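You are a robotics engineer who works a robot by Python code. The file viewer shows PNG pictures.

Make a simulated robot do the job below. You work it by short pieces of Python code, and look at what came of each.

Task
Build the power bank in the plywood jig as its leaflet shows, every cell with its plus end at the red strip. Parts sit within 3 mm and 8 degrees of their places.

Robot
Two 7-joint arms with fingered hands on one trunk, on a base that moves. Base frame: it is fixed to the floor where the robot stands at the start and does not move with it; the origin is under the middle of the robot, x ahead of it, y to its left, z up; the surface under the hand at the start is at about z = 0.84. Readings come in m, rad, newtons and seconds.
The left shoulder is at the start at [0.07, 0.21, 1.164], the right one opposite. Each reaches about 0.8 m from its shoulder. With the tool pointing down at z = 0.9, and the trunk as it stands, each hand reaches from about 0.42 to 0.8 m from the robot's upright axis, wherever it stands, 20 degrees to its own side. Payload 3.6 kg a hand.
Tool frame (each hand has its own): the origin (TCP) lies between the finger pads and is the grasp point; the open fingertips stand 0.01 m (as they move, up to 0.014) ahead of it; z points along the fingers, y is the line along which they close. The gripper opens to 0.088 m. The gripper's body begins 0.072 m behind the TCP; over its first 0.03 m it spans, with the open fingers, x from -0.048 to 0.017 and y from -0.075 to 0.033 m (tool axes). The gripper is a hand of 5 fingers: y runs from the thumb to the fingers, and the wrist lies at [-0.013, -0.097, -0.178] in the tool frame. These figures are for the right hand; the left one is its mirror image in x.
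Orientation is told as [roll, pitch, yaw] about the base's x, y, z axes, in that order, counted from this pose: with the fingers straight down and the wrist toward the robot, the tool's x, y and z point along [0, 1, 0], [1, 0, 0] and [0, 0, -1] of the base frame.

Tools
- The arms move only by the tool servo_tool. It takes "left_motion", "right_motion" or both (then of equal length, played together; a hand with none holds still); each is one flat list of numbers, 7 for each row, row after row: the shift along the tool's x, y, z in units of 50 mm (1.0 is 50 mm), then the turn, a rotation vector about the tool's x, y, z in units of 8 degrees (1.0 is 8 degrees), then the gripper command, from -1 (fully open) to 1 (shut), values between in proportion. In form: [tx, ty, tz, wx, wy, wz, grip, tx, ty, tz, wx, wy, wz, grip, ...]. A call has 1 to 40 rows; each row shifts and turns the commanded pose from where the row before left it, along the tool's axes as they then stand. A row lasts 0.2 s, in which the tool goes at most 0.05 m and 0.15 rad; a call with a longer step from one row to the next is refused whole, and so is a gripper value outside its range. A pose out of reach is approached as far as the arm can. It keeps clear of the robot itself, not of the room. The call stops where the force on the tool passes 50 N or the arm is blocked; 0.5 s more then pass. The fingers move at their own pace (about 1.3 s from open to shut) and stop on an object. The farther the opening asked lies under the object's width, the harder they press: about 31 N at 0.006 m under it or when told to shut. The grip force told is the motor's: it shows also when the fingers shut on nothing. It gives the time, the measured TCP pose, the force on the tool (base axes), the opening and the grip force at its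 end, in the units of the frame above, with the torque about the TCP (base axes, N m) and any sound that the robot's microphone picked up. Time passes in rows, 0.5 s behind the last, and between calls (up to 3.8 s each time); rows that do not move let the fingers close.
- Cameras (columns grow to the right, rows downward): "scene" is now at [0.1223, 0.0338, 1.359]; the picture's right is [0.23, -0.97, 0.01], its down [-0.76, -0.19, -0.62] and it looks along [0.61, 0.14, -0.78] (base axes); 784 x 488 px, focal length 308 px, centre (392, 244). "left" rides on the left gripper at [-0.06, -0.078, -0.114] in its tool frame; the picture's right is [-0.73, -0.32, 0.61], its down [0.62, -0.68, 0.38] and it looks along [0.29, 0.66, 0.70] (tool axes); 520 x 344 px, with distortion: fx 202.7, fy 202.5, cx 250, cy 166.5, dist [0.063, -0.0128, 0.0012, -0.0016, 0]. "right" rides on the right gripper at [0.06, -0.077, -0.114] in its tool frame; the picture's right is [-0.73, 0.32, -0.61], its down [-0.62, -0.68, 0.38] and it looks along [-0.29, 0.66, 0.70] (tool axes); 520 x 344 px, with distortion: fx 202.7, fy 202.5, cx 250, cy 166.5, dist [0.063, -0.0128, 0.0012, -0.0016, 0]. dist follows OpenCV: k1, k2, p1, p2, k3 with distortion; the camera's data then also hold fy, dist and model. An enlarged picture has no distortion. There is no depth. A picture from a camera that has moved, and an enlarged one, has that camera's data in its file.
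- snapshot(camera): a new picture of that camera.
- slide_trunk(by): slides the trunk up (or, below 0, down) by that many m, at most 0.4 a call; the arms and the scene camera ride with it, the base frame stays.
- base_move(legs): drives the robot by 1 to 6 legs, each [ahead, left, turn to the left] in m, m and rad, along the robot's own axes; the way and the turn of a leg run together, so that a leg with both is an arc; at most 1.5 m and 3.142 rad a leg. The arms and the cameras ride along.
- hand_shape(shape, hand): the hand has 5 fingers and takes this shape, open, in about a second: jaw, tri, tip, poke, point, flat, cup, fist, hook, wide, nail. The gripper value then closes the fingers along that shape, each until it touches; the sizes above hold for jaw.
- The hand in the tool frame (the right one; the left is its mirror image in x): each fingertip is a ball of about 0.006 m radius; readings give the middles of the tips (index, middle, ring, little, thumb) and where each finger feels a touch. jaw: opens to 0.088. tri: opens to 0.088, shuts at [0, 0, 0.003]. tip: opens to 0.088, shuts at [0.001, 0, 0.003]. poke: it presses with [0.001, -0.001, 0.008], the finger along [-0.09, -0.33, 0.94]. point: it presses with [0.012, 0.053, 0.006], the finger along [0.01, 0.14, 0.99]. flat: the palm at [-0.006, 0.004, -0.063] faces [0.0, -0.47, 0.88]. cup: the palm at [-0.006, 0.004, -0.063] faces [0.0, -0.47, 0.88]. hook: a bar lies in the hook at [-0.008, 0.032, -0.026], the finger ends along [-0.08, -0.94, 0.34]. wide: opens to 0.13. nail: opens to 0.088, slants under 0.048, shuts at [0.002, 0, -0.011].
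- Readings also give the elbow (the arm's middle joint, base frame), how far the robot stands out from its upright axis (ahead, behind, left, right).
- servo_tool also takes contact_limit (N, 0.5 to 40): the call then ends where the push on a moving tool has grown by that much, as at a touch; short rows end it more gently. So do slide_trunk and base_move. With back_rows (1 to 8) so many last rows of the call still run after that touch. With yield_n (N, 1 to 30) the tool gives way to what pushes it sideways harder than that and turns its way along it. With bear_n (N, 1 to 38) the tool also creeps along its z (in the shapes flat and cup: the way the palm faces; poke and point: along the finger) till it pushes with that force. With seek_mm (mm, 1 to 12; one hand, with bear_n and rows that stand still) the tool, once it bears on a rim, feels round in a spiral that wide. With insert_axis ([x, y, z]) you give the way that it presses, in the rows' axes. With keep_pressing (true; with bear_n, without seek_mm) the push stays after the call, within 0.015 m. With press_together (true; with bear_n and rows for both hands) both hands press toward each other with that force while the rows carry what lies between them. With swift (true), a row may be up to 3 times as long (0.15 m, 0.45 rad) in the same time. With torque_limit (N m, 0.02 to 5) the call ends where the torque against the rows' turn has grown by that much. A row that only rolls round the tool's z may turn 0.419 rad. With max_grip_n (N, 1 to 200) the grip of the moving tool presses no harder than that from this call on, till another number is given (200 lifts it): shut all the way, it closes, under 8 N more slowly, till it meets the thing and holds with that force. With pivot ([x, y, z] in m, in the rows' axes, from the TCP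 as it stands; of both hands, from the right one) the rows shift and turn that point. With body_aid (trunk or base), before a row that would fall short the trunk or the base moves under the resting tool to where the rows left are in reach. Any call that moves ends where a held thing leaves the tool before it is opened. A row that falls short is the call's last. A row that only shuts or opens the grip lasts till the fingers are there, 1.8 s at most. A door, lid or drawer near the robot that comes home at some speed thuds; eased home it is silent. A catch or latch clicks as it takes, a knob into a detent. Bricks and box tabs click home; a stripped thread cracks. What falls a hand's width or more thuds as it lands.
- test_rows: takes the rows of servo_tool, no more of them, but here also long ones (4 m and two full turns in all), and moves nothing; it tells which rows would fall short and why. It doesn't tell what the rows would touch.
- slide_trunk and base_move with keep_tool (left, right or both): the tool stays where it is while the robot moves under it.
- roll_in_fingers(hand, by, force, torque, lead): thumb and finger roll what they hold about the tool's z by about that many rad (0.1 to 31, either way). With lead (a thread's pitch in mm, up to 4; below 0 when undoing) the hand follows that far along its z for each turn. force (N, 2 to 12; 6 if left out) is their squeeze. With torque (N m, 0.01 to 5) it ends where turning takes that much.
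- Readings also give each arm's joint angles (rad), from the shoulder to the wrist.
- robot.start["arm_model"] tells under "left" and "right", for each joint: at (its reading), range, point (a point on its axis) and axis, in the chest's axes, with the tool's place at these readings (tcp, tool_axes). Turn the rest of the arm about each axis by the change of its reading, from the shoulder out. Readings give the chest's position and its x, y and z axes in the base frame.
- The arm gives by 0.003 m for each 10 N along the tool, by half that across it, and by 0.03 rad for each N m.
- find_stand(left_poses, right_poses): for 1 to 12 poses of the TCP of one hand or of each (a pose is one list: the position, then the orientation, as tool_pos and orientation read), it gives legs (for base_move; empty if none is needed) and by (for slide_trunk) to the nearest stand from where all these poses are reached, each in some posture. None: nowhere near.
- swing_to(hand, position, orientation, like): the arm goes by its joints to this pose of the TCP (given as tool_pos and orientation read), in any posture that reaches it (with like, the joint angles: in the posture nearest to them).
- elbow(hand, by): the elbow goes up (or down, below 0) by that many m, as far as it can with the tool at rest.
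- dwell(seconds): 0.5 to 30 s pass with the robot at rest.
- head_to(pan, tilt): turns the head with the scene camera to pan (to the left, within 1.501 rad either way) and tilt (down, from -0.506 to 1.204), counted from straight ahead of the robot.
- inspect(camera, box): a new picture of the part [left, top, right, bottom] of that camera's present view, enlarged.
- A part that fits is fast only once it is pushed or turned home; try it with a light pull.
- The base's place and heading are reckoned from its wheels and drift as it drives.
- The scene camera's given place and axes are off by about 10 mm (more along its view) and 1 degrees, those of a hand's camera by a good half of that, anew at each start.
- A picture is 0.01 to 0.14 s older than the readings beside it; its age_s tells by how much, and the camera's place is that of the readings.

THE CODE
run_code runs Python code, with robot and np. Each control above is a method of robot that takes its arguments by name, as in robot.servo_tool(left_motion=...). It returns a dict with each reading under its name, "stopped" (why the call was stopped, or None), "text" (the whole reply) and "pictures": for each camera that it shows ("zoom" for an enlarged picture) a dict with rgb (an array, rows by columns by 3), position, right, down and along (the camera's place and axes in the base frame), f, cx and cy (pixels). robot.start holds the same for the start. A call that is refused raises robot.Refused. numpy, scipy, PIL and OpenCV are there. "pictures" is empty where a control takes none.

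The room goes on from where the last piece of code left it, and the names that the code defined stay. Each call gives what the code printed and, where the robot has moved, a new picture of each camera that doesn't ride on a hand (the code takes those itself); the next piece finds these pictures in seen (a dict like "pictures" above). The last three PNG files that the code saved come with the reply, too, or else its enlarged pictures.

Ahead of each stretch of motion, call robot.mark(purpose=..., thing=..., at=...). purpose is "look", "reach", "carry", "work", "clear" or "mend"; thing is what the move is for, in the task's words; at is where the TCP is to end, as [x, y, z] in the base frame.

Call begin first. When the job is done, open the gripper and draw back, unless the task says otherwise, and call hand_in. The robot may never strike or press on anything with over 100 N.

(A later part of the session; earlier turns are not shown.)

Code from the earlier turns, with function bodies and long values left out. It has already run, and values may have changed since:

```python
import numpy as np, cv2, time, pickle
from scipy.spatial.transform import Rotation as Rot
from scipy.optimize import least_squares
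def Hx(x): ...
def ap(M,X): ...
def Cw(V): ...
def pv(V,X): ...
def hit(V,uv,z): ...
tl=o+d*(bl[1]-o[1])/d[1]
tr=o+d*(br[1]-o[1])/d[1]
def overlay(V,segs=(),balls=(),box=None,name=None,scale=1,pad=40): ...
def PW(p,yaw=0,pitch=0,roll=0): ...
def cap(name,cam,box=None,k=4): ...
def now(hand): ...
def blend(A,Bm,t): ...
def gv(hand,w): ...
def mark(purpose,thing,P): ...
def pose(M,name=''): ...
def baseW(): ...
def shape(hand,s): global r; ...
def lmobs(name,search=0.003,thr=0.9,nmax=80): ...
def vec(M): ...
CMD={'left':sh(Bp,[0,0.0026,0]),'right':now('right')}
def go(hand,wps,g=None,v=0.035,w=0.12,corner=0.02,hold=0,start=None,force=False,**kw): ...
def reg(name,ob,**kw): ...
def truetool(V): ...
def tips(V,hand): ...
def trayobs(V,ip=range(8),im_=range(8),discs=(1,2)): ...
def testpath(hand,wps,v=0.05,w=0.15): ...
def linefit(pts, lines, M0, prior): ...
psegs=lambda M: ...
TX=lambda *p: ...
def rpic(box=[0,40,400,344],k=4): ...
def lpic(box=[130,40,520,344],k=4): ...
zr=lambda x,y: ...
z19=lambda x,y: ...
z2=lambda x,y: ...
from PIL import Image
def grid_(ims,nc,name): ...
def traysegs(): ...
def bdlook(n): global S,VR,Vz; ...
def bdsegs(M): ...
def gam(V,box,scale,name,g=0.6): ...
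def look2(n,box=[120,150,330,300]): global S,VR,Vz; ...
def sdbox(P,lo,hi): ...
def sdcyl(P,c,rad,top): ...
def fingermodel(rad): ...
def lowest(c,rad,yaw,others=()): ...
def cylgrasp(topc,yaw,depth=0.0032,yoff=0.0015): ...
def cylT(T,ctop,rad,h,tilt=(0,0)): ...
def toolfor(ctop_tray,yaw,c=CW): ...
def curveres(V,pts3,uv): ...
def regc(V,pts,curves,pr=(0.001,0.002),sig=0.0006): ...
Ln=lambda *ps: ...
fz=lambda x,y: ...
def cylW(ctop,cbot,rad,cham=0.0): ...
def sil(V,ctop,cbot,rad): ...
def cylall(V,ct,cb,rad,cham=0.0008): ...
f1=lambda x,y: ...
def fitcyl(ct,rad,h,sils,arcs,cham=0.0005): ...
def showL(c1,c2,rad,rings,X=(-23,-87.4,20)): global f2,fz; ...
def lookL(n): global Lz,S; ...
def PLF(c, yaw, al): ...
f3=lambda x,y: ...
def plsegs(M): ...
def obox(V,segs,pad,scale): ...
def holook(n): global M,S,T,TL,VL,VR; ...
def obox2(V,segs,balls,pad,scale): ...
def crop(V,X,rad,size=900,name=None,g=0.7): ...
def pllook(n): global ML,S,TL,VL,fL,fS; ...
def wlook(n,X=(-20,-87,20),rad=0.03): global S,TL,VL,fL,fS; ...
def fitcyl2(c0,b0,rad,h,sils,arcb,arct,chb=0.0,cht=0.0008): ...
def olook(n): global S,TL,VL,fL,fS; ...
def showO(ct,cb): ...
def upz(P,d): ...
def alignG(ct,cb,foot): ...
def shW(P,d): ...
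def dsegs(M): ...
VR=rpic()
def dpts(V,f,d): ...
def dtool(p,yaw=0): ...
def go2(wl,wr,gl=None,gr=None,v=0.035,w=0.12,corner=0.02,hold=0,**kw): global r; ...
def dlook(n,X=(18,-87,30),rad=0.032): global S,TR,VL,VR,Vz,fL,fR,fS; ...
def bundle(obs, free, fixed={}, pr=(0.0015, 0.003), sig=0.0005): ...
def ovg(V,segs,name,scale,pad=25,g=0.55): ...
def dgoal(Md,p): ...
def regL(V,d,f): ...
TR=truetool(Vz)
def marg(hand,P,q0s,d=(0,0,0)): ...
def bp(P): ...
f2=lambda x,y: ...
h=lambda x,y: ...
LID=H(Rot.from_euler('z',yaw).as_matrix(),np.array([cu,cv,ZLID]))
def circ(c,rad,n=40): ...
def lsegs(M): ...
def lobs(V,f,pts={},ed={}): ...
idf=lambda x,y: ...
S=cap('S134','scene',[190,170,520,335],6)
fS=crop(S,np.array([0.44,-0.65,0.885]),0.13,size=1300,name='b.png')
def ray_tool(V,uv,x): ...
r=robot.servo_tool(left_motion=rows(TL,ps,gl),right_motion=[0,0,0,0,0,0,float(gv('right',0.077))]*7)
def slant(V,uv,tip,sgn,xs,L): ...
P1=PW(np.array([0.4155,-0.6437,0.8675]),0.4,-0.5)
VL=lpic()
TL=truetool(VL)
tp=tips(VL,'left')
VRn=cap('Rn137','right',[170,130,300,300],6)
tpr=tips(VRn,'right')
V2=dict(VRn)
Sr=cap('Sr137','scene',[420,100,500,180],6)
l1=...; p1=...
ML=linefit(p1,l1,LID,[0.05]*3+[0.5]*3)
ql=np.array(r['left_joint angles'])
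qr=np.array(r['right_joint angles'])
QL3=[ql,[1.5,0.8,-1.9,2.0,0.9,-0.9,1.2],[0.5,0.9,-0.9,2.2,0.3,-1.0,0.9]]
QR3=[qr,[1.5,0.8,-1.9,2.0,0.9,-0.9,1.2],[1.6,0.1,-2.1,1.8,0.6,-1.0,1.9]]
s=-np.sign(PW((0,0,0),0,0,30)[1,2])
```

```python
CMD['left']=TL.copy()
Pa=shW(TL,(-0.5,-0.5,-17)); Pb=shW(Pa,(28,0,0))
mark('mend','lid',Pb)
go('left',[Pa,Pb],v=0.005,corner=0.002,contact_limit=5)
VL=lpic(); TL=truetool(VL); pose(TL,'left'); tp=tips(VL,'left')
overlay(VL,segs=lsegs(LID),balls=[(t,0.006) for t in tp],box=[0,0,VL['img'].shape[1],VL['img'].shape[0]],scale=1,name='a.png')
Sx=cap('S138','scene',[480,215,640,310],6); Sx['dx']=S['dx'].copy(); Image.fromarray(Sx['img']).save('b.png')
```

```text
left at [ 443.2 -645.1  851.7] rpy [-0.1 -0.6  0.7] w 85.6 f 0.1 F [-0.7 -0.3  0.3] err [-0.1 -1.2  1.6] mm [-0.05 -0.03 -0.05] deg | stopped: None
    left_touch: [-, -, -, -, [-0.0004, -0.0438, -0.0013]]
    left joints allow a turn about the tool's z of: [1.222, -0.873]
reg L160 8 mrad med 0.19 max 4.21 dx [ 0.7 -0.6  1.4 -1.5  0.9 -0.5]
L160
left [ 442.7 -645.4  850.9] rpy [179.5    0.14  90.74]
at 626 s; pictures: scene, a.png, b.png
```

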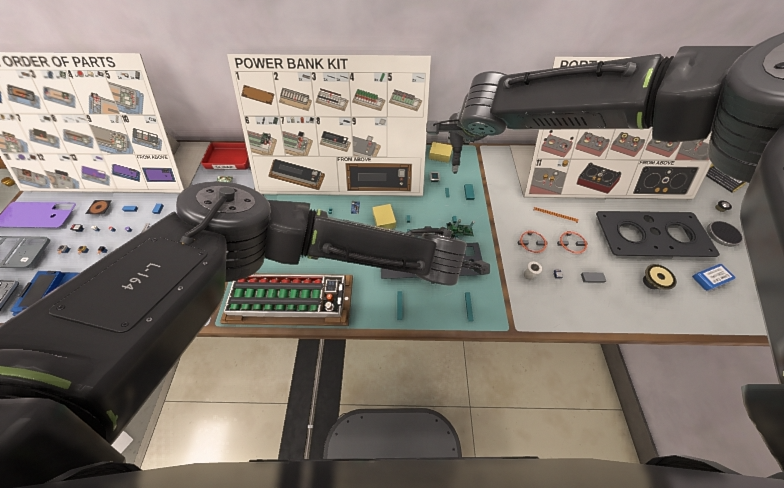

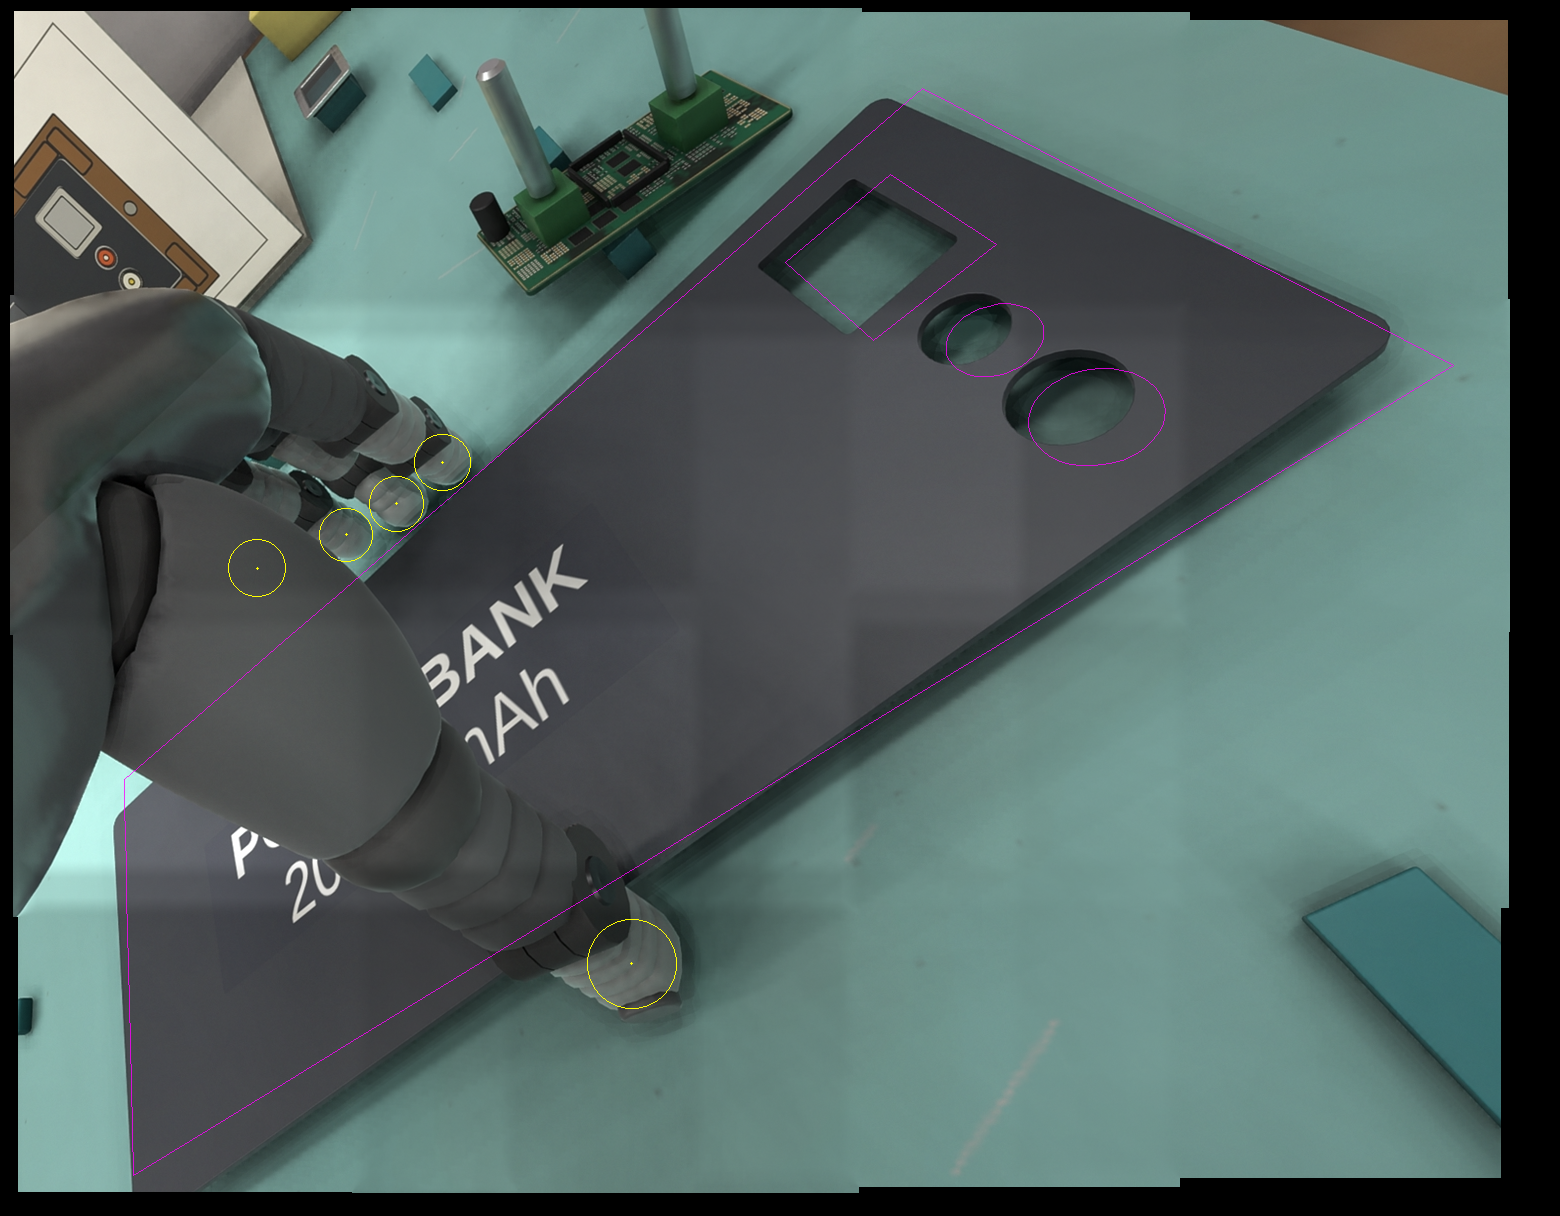

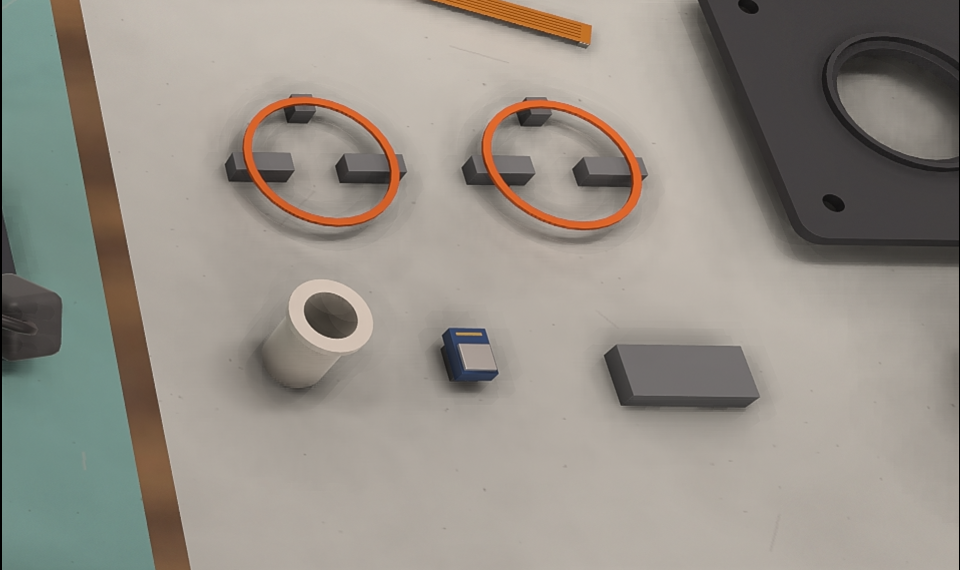

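```python
p1,l1=lobs(VL,idf,dict(sq_fr=(852,177),sq_nr=(960,239),sq_nl=(847,336),sq_fl=(757,265),h1=(965,329),h2=(1069,397)),dict(far=[(600,356),(130,803),(860,114)],near=[(220,1178),(1340,384)],right=[(920,108),(1350,299)],left=[(117,880),(131,1150)]))
ML=linefit(p1,l1,LID,[0.05]*3+[0.5]*3); pose(ML,'lid')
print('corners',np.round(ap(ML,np.array([[39.85,110.75,0],[39.85,-110.75,0],[-39.85,-110.75,0],[-39.85,110.75,0]])/1000)*1000,1).tolist())
print('tips in lid',np.round(ap(np.linalg.inv(ML),tp)*1000,1).tolist())
b=hit(Sx,idf(297,358),0.841); print('tube foot',np.round(b,3)); print([ (z,np.round(hit(Sx,idf(331,316),z),3).tolist()) for z in (0.865,0.87,0.875,0.88)])
print('ring left',np.round(hit(Sx,idf(228,160),0.848),3))
```

```text
fit rms 1.57 max 3.73
lid [ 438.5 -645.4  852.3] rpy [-0.47 -0.01  3.22]
corners [[472.1, -532.5, 851.4], [484.5, -753.7, 853.2], [404.9, -758.2, 853.2], [392.5, -537.0, 851.4]]
tips in lid [[53.1, -7.7, -2.8], [54.5, 7.0, -3.3], [55.6, 20.2, -0.4], [50.5, 34.1, 14.6], [-47.2, 1.7, -2.5]]
tube foot [ 0.412 -0.856  0.841]
[(0.865, [0.416, -0.859, 0.865]), (0.87, [0.413, -0.857, 0.87]), (0.875, [0.411, -0.854, 0.875]), (0.88, [0.408, -0.852, 0.88])]
ring left [ 0.491 -0.845  0.848]
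at 626 s; pictures: none, as the robot has not moved
```

```python
CMD['left']=TL.copy(); CMD['right']=now('right')
RO=30
def forkP(M,side,out,z,dyaw=0,pitch=0):
    # side +1: left end (left hand), -1: right end; out: mm of the tips' middle beyond the end; z: world height of the tips' middle
    yaw=np.degrees(np.arctan2(M[1,0],M[0,0]))
    c=ap(M,np.array([0,side*(0.11075+out/1000),0])); c[2]=z
    T=PW((0,0,0),yaw+dyaw,pitch,-side*RO); T[:3,3]=c-T[:3,:3]@np.array([0,0,0.0035]); return T
FL=forkP(ML,1,11,0.862); FR=forkP(ML,-1,11,0.862); pose(FL,'FL'); pose(FR,'FR'); print(np.round(FL[:3,2],2),np.round(FR[:3,2],2))
mark('reach','lid',FL)
go('left',[shW(TL,(-1.5,0,8)),shW(TL,(-1.5,4,32))],v=0.012,corner=0.004)
shape('left','tip'); shape('right','tip')
wl=[upz(blend(CMD['left'],FL,0.85),0.018),FL]
Pm=blend(CMD['right'],FR,0.8); Pm[:3,3]=(0.475,-0.772,0.925); wr=[Pm,FR]
testpath('left',wl); testpath('right',wr)
```

```text
FL [ 431.7 -522.   865. ] rpy [-178.14   29.95   93.72]
FR [ 445.4 -768.7  865. ] rpy [178.14 -29.95  93.72]
[ 0.   -0.5  -0.87] [ 0.    0.5  -0.87]
left at [ 440.4 -641.   883.2] rpy [-0.1 -0.6  0.7] w 85.6 f 0.0 F [-0.6  0.2 -0.2] err [-0.8  0.4  0.3] mm [ 0.03 -0.11 -0.02] deg | stopped: None
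    left joints allow a turn about the tool's z of: [1.222, -0.873]
tip 0.0875 [[0.0002, 0.0494, 0.0016], [0.0082, -0.0024, -0.0352], [0.0212, -0.0063, -0.0424], [0.0312, -0.0066, -0.0476], [0.0002, -0.0494, 0.0007]]
tip 0.0875 [[0.0005, 0.0486, 0.0019], [-0.0073, -0.0026, -0.0401], [-0.0213, -0.0057, -0.047], [-0.0297, -0.0076, -0.052], [0.0003, -0.0494, 0.0001]]
4 every row is in reach
5 every row is in reach
at 630 s; pictures: scene
```

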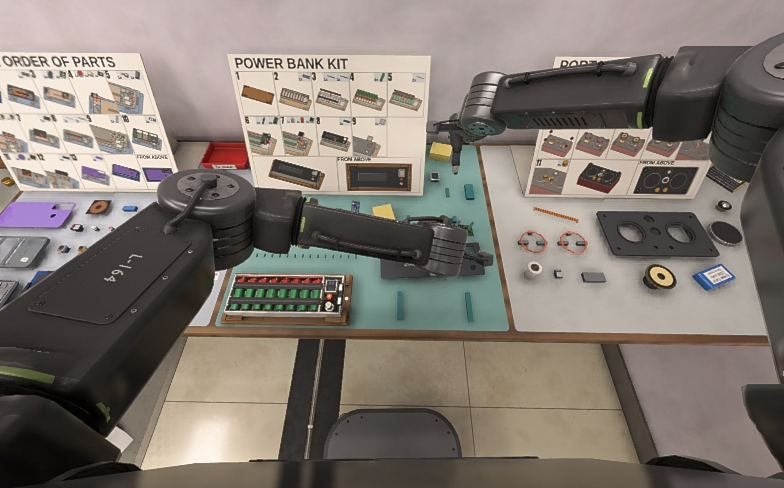

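```python
go2(wl,wr,gl=gv('left',0.050),gr=gv('right',0.050),v=0.02,w=0.06,corner=0.02)
print(r['left_fingertips'],r['right_fingertips']); print(r['left_joint angles'],r['right_joint angles'])
def gam(V,g=0.7): return Image.fromarray(np.clip((V['img']/255.)**g*255,0,255).astype(np.uint8))
def flook(n,M=None):
    global VL,VR,S,TL,TR,fS
    VL=lpic(); VR=rpic(box=[0,0,400,344],k=3); TL=truetool(VL); TR=truetool(VR)
    S=cap('S%d'%n,'scene',[190,170,520,335],6); reg('S%d'%n,lmobs('S%d'%n)+trayobs(S,(),(),(1,2)))
    tl,tr=tips(VL,'left')[[0,4]],tips(VR,'right')[[0,4]]
    if M is not None:
        print('L tips in lid',np.round(ap(np.linalg.inv(M),tl)*1000,1).tolist(),'z',np.round(tl[:,2]*1000,1)); print('R tips in lid',np.round(ap(np.linalg.inv(M),tr)*1000,1).tolist(),'z',np.round(tr[:,2]*1000,1))
        for V,t,nm in ((VL,tl,'a.png'),(VR,tr,'b.png')):
            V2=dict(V); V2['img']=np.array(gam(V)); overlay(V2,segs=lsegs(M),balls=[(x,0.006) for x in t],box=[0,0,V['img'].shape[1],V['img'].shape[0]],scale=1,name=nm)
        V2=dict(S); V2['img']=np.array(gam(S)); overlay(V2,segs=lsegs(M),balls=[(x,0.006) for x in np.vstack([tl,tr])],scale=2,pad=70,name='c.png')
flook(139,ML)
```

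```text
left at [ 431.1 -521.   864.4] rpy [-29.8   1.5   2.7] w 48.4 f 0.0 F [-0.3 -0.1  0.5] err [-0.5  1.  -0.7] mm [ 0.17 -0.15 -0.13] deg | stopped: None
    left joints allow a turn about the tool's z of: [5.934, -1.92]
    right joints allow a turn about the tool's z of: [3.142, -2.094]
right at [ 444.6 -766.9  866.5] rpy [30.  -1.7  2.8] w 49.7 f 0.0 F [ 0.1 -0.4  0.7] err [-0.8  1.8  1.5] mm [ 0.01 -0.09 -0.01] deg | stopped: None
    left joints allow a turn about the tool's z of: [5.934, -1.92]
    right joints allow a turn about the tool's z of: [3.142, -2.094]
[[-0.0008, 0.0304, 0.0038], [0.0076, -0.0027, -0.039], [0.0212, -0.0064, -0.0464], [0.0318, -0.0077, -0.0518], [-0.0006, -0.0323, 0.0023]] [[0.0002, 0.0315, 0.0026], [-0.0074, -0.0029, -0.0394], [-0.0219, -0.0057, -0.0464], [-0.0297, -0.0076, -0.052], [0.0004, -0.0317, 0.0035]]
[1.035, 0.705, -1.784, 1.894, 0.168, -0.763, 2.026] [1.054, 1.134, -1.81, 1.841, 0.178, -0.265, 1.847]
reg L161 4 mrad med 0.42 max 3.38 dx [ 1.2  1.   0.2 -1.9  2.4  0.4]
L161
reg R162 13 mrad med 0.40 max 8.36 dx [ 0.3 -0.4  0.1 -1.9  0.4 -1.7]
R162
reg S139 65 mrad med 0.11 max 0.89 dx [ 0.7  0.2  0.4 -0.5  0.  -0.5]
L tips in lid [[30.1, 121.0, 8.5], [-32.5, 122.5, 11.4]] z [859.8 862.7]
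R tips in lid [[31.8, -121.9, 11.8], [-31.4, -120.7, 9.3]] z [865.2 862.6]
at 634 s; pictures: scene, a.png, b.png, c.png
```

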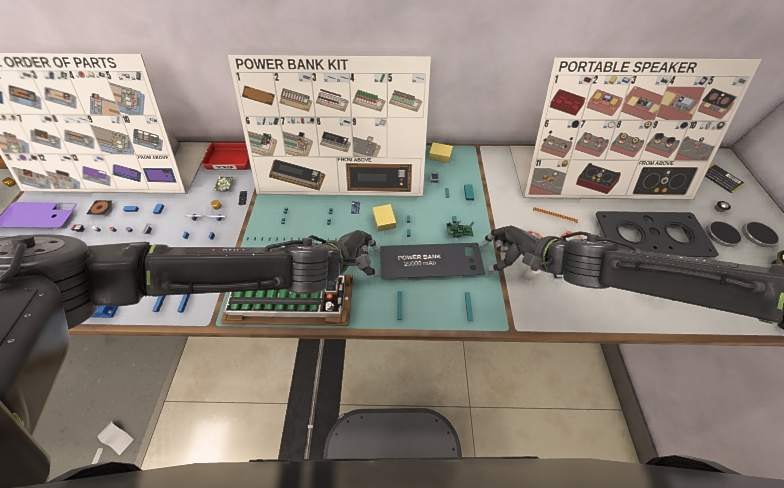

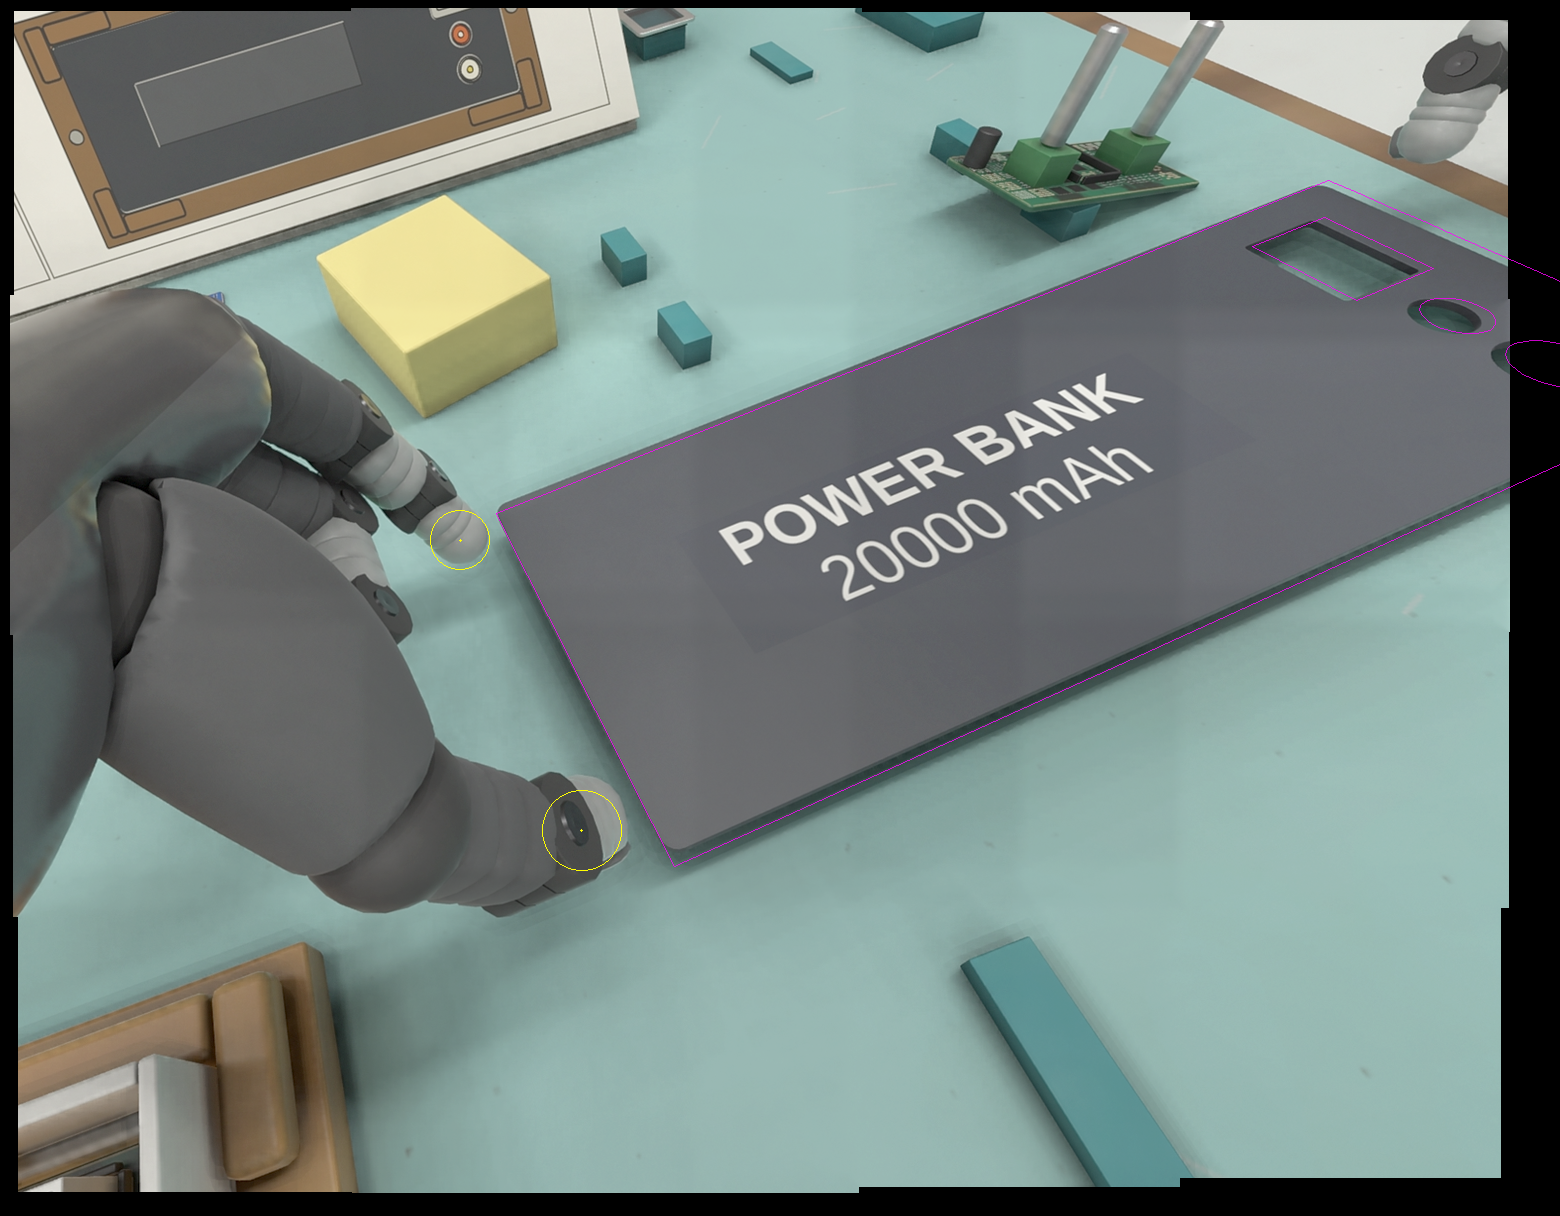

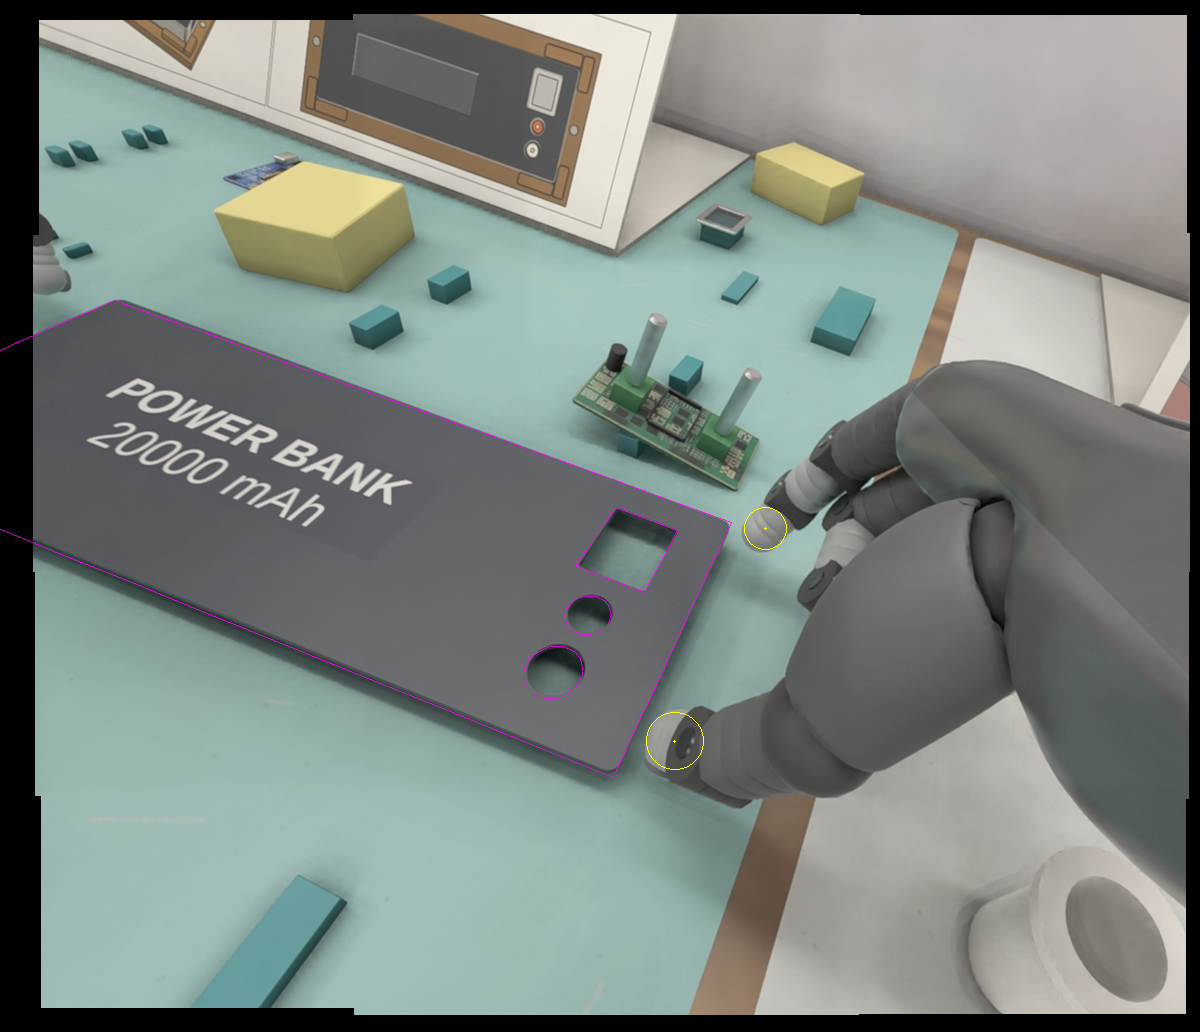

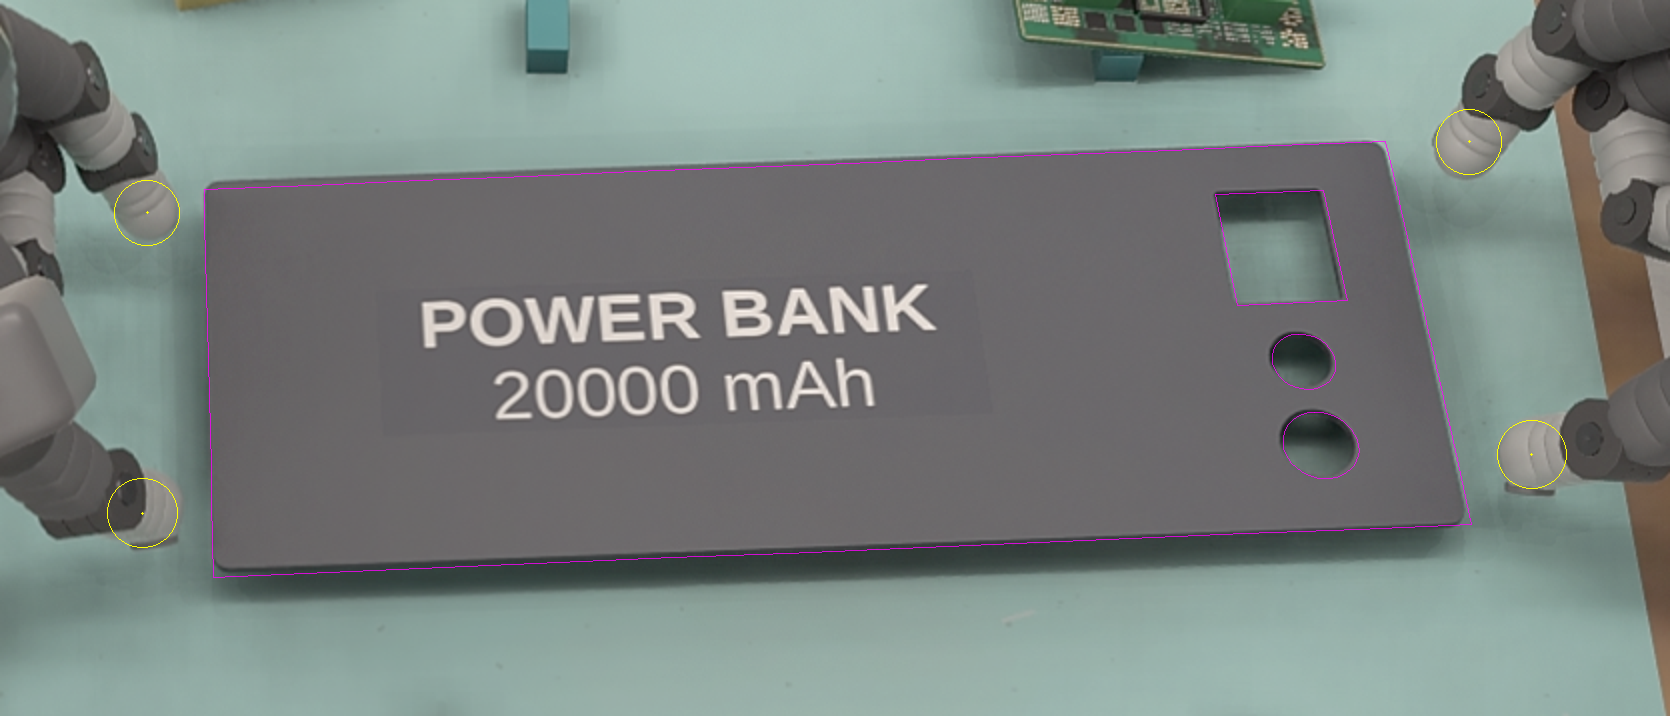

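```python
from scipy.ndimage import map_coordinates
def lidsamples():
    o=[]
    for v in np.linspace(-104,104,27): o+=[((39.85,v),(1,0)),((-39.85,v),(-1,0))]
    for u in np.linspace(-34,34,11): o+=[((u,110.75),(0,1)),((u,-110.75),(0,-1))]
    for t in np.linspace(-1,1,5):
        o+=[((29.8,-87.2+7*t),(-1,0)),((6.1,-87.2+7*t),(1,0)),((17.95+9*t,-77.1),(0,-1)),((17.95+9*t,-97.3),(0,1))]
    for c,rad in (((-6.1,-87.1),5.7),((-23.1,-87.1),6.7)):
        for a in np.linspace(0,2*np.pi,11)[:-1]: o.append(((c[0]+rad*np.cos(a),c[1]+rad*np.sin(a)),(-np.cos(a),-np.sin(a))))
    return np.array([[p[0][0],p[0][1],0] for p in o])/1000,np.array([[p[1][0],p[1][1],0] for p in o],float)
LSP,LSN=lidsamples()
def lidedges(V,M,rmm=2.5,thr=9):
    img=V['img'].astype(float); hh,ww=img.shape[:2]; out=[]
    tan=np.c_[-LSN[:,1],LSN[:,0],np.zeros(len(LSN))]
    for P,N,Tn in zip(LSP,LSN,tan):
        Xc=ap(np.linalg.inv(Cw(V)),ap(M,P))
        if Xc[2]<0.03: continue
        p=pv(V,ap(M,P)); t=pv(V,ap(M,P+Tn*0.001))-p; nn_=pv(V,ap(M,P+N*0.001))-p; t/=np.linalg.norm(t); n=np.array([-t[1],t[0]]); k=n@nn_
        if k<0: n=-n; k=-k
        R=max(rmm*k,5); s=np.arange(-R-3,R+3,0.5)
        q=p[None,None]+s[:,None,None]*n+np.array([-1.5,0,1.5])[None,:,None]*t
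        if q[...,0].min()<2 or q[...,1].min()<2 or q[...,0].max()>ww-3 or q[...,1].max()>hh-3: continue
        pr=np.stack([map_coordinates(img[...,c],[q[...,1],q[...,0]],order=1).mean(1) for c in range(3)],1)
        ref=pr[:6].mean(0)
        if pr.min()<3 or ref.max()-ref.min()>22 or not(25<ref.mean()<125) or ref[2]<ref[1]-1: continue
        d=np.linalg.norm(pr-ref,axis=1); i=np.argmax(d>thr*1.7)
        if d[i]<=thr*1.7 or i<7: continue
        top=d[i:i+6].max(); j=max(i-5,1)+np.argmax(d[max(i-5,1):i+6]>=top/2); f=(top/2-d[j-1])/max(d[j]-d[j-1],1e-6)
        out.append((P,n,p+n*(s[j-1]+0.5*np.clip(f,0,1))))
    return out
def lidfit(M0,views,free=(),its=(3.0,1.5,1.0),pr=(0.002,0.003)):
    M=M0.copy(); d0={id(V):V['dx'].copy() for V in free}
    for rmm in its:
        E=[lidedges(V,M,rmm) for V in views]; Mb=M.copy()
        def f(x):
            Mx=Mb@Hx(x[:6]); e=[x[:6]/np.array([.02]*3+[.2]*3)]
            for i,V in enumerate(free): V['dx']=x[6+6*i:12+6*i]; e.append((V['dx']-d0[id(V)])/np.array([pr[0]]*3+[pr[1]]*3))
            for V,Ee in zip(views,E):
                if not Ee: continue
                X=ap(Mx,np.array([a[0] for a in Ee])); dd=np.einsum('ij,ij->i',pv(V,X)-np.array([a[2] for a in Ee]),np.array([a[1] for a in Ee]))
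                z=ap(np.linalg.inv(Cw(V)),X)[:,2]; dd=dd*z/V['K'][0,0]/0.00025; e.append(np.sign(dd)*np.sqrt(np.log1p(dd**2)))
            return np.concatenate(e)
        s=least_squares(f,np.concatenate([np.zeros(6)]+[V['dx'] for V in free]),x_scale=1e-3); e=f(s.x); M=Mb@Hx(s.x[:6])
    print('lidfit n',[len(a) for a in E],'median res %.2f mm'%(0.25*np.median(np.abs(e[6+6*len(free):]))),[np.round(V['dx']*1000,1).tolist() for V in free])
    return M
ML=lidfit(ML,[S,VL,VR],free=[VL,VR]); pose(ML,'lid')
def ftips(M):
    global TL,TR,tl,tr
    TL=truetool(VL); TR=truetool(VR); tl,tr=tips(VL,'left')[[0,4]],tips(VR,'right')[[0,4]]
    print('L tips in lid',np.round(ap(np.linalg.inv(M),tl)*1000,1).tolist(),'z',np.round(tl[:,2]*1000,1)); print('R tips in lid',np.round(ap(np.linalg.inv(M),tr)*1000,1).tolist(),'z',np.round(tr[:,2]*1000,1))
def fshow(M):
    for V,t,nm in ((VL,tl,'a.png'),(VR,tr,'b.png')):
        V2=dict(V); V2['img']=np.array(gam(V)); overlay(V2,segs=lsegs(M),balls=[(x,0.006) for x in t],box=[0,0,V['img'].shape[1],V['img'].shape[0]],scale=0.8,name=nm)
    V2=dict(S); V2['img']=np.array(gam(S)); overlay(V2,segs=lsegs(M),balls=[(x,0.006) for x in np.vstack([tl,tr])],scale=2,pad=70,name='c.png')
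ftips(ML); fshow(ML)
```

```text
lidfit n [114, 97, 95] median res 0.04 mm [[1.4, 1.4, -0.3, -0.6, 1.4, 1.2], [0.4, -0.5, -0.1, -2.3, 0.3, -1.1]]
lid [ 439.8 -645.1  851.9] rpy [ 0.03 -0.22  3.15]
L tips in lid [[28.2, 121.0, 8.0], [-34.4, 122.4, 11.0]] z [860.1 862.9]
R tips in lid [[30.5, -122.0, 13.4], [-32.6, -120.9, 11.1]] z [865.4 862.9]
at 634 s; pictures: a.png, b.png, c.png
```

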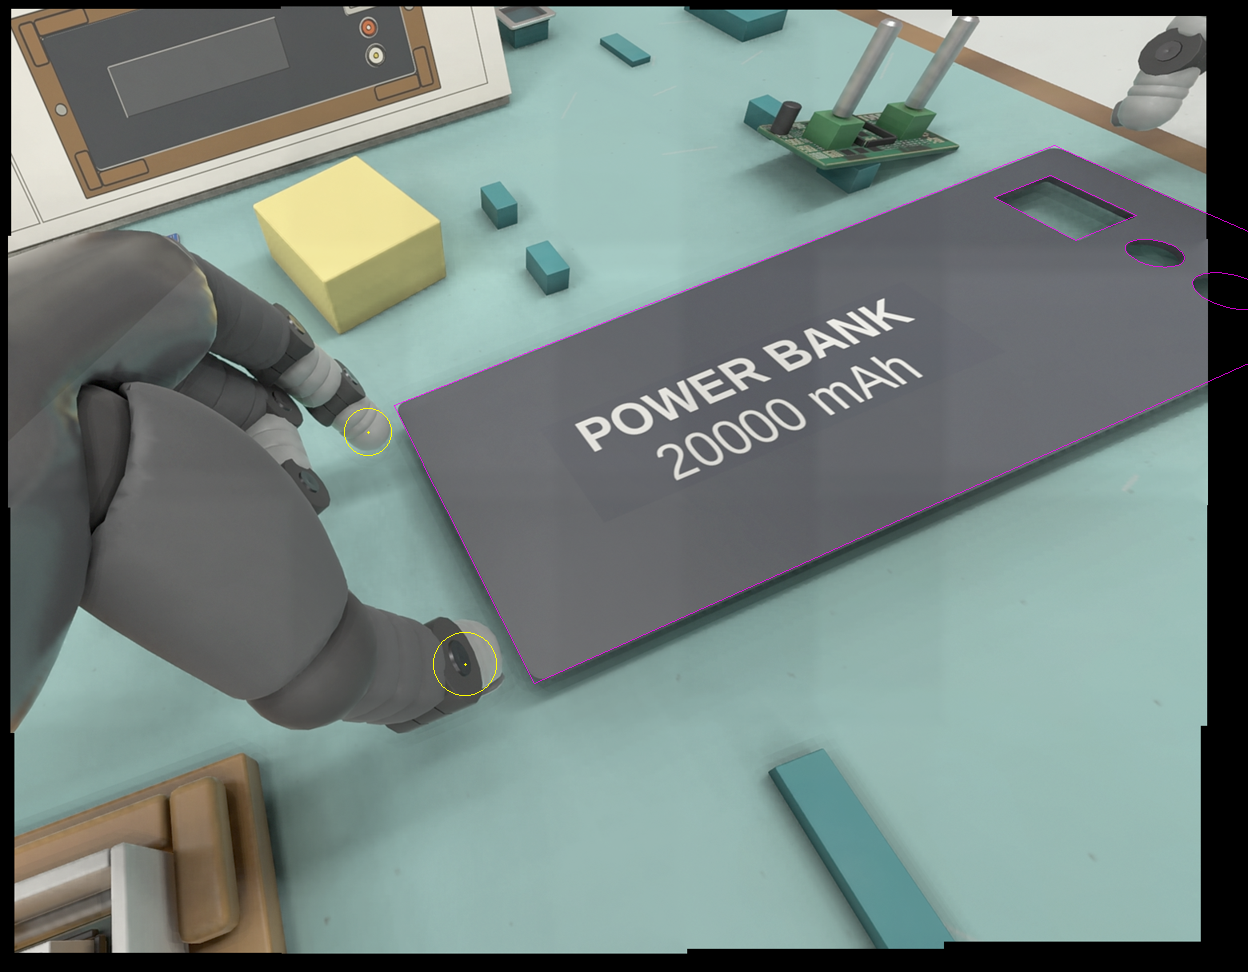

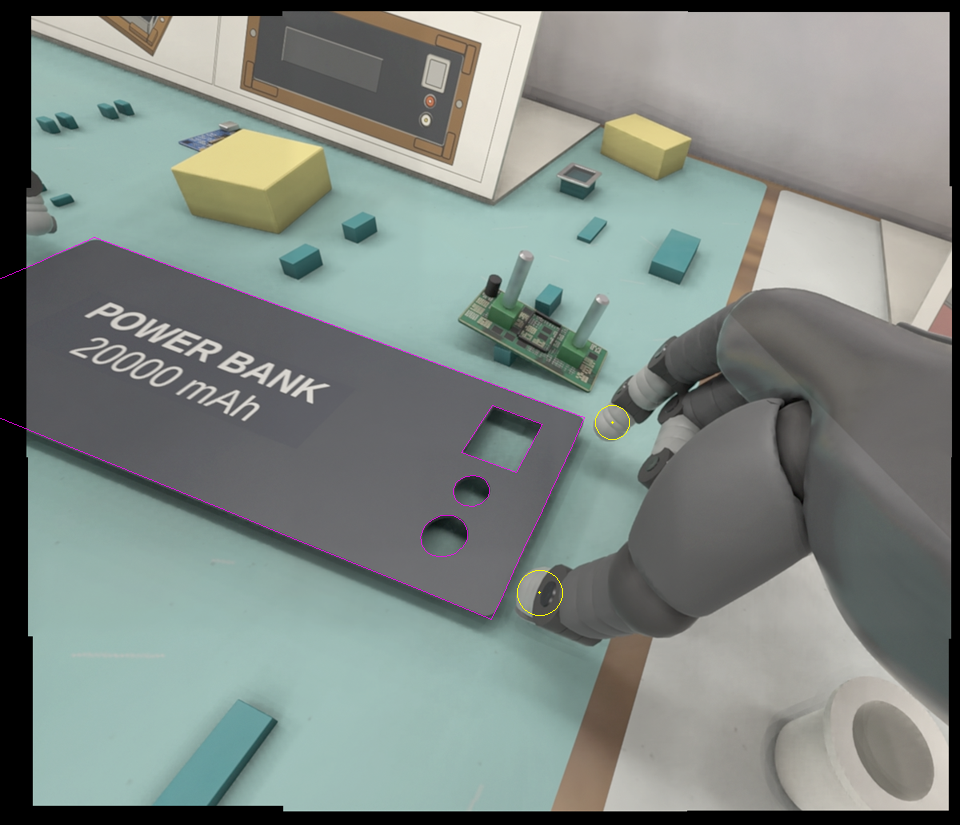

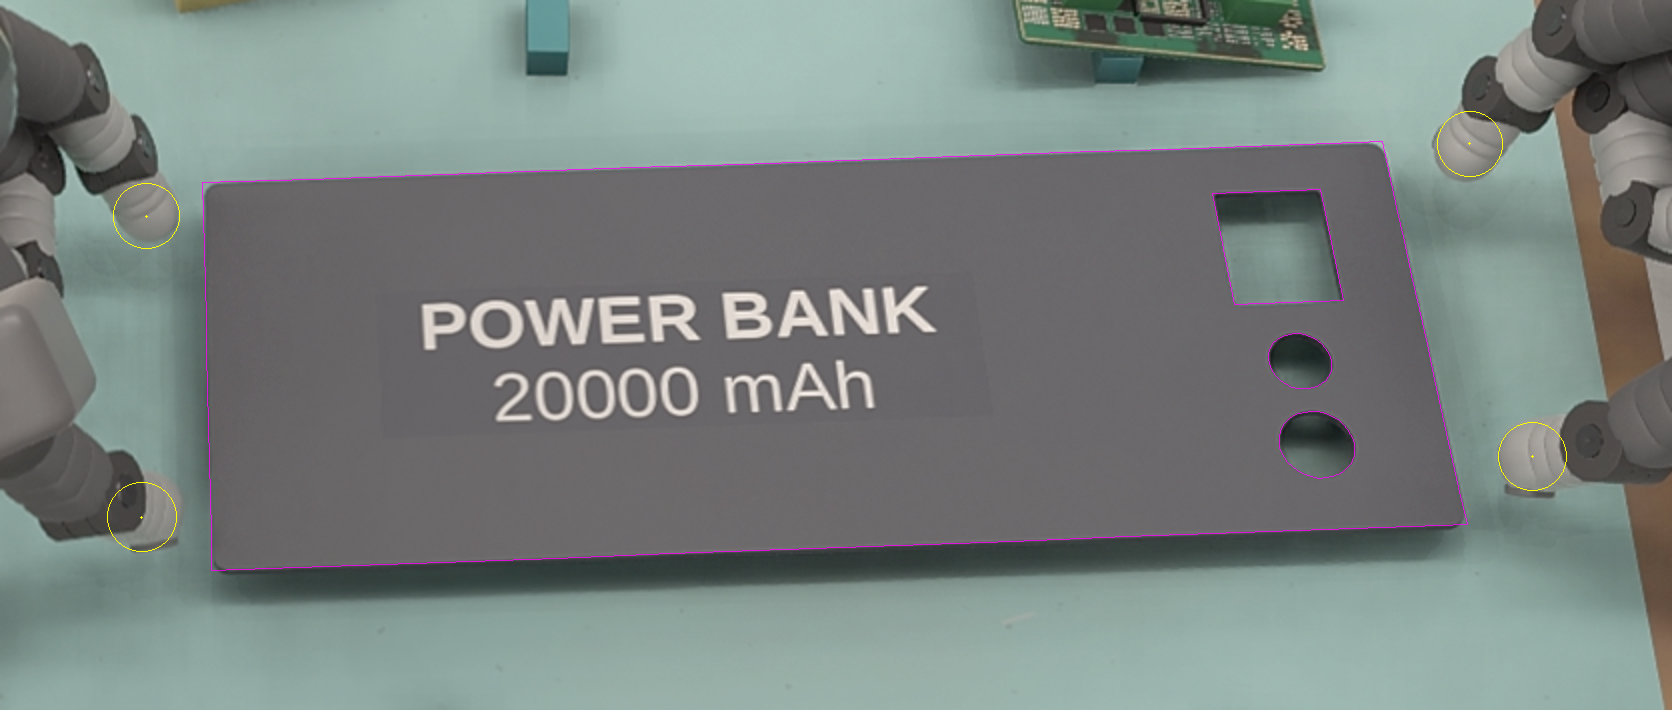

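```python
def forkG(t,tg):
    a=t[0]-t[1]; b=tg[0]-tg[1]; a/=np.linalg.norm(a); b/=np.linalg.norm(b); ax=np.cross(a,b)
    G=np.eye(4); G[:3,:3]=Rot.from_rotvec(ax).as_matrix(); G[:3,3]=tg.mean(0)-G[:3,:3]@t.mean(0); return G
def ftarget(t,M,du,dv,zs):
    q=ap(np.linalg.inv(M),t); q[:,0]+=du/1000; q[:,1]+=dv/1000; w=ap(M,q); w[:,2]=np.array(zs)/1000; return w
CMD['left']=TL.copy(); CMD['right']=TR.copy()
PLd=forkG(tl,ftarget(tl,ML,3,-0.5,(847.0,847.9)))@TL; PRd=forkG(tr,ftarget(tr,ML,1,0.5,(847.0,847.9)))@TR
mark('reach','lid',PLd)
go2([PLd],[PRd],v=0.004,w=0.015,contact_limit=5)
print(r['left_fingertips'][0],r['left_fingertips'][4],r['right_fingertips'][0],r['right_fingertips'][4])
flook(140); ML=lidfit(ML,[S,VL,VR],free=[VL,VR]); pose(ML,'lid'); ftips(ML); fshow(ML)
```

```text
left at [ 434.2 -522.5  850.9] rpy [-29.7   0.1   2.7] w 48.4 f 0.1 F [-0.1 -0.5 -0.4] err [ 0.4 -0.6  1.1] mm [ 0.06  0.41 -0.  ] deg | stopped: stopped in row 6 (right hand): the force on the tool changed by as much as was asked; the commanded pose now lies on the row's line, as far along as the tool got
    right_touch: [[-0.0041, 0.033, 0.0097], -, -, -, -]
    left joints allow a turn about the tool's z of: [5.934, -1.92]
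    right joints allow a turn about the tool's z of: [2.967, -1.92]
    stopped in row 6 (right hand): the force on the tool changed by as much as was asked; the commanded pose now lies on the row's line, as far along as the tool got
right at [ 446.9 -764.5  851.4] rpy [30.1  1.   2.9] w 49.9 f 0.0 F [-0.1  0.3  1.4] err [0.3 3.1 1.5] mm [ 0.13 -0.43  0.17] deg | stopped: stopped in row 6 (right hand): the force on the tool changed by as much as was asked; the commanded pose now lies on the row's line, as far along as the tool got
    right_touch: [[-0.0041, 0.033, 0.0097], -, -, -, -]
    left joints allow a turn about the tool's z of: [5.934, -1.92]
    right joints allow a turn about the tool's z of: [2.967, -1.92]
    stopped in row 6 (right hand): the force on the tool changed by as much as was asked; the commanded pose now lies on the row's line, as far along as the tool got
[-0.0008, 0.0304, 0.0038] [-0.0006, -0.0323, 0.0023] [0.0002, 0.0315, 0.0026] [0.0004, -0.0317, 0.0035]
reg L163 6 mrad med 0.43 max 4.13 dx [-1.1  0.2  0.6 -0.6 -0.9 -0.2]
L163
reg R164 6 mrad med 0.45 max 3.36 dx [ 1.   0.8 -0.9  0.2  1.8 -0.9]
R164
reg S140 66 mrad med 0.11 max 0.81 dx [ 0.6  0.2  0.5 -0.4  0.1 -0.6]
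lidfit n [116, 84, 95] median res 0.04 mm [[-1.0, -0.1, 0.8, 0.1, -2.4, 0.1], [1.1, 1.2, -1.1, 0.3, 3.5, 0.7]]
lid [ 440.1 -645.3  851.3] rpy [ 0.09 -0.33  3.18]
L tips in lid [[32.0, 120.4, -3.5], [-30.7, 121.9, -1.9]] z [848.2 849.4]
R tips in lid [[32.0, -120.4, -2.9], [-31.2, -119.2, -2.4]] z [848.4 848.6]
at 636 s; pictures: scene, a.png, b.png, c.png
```

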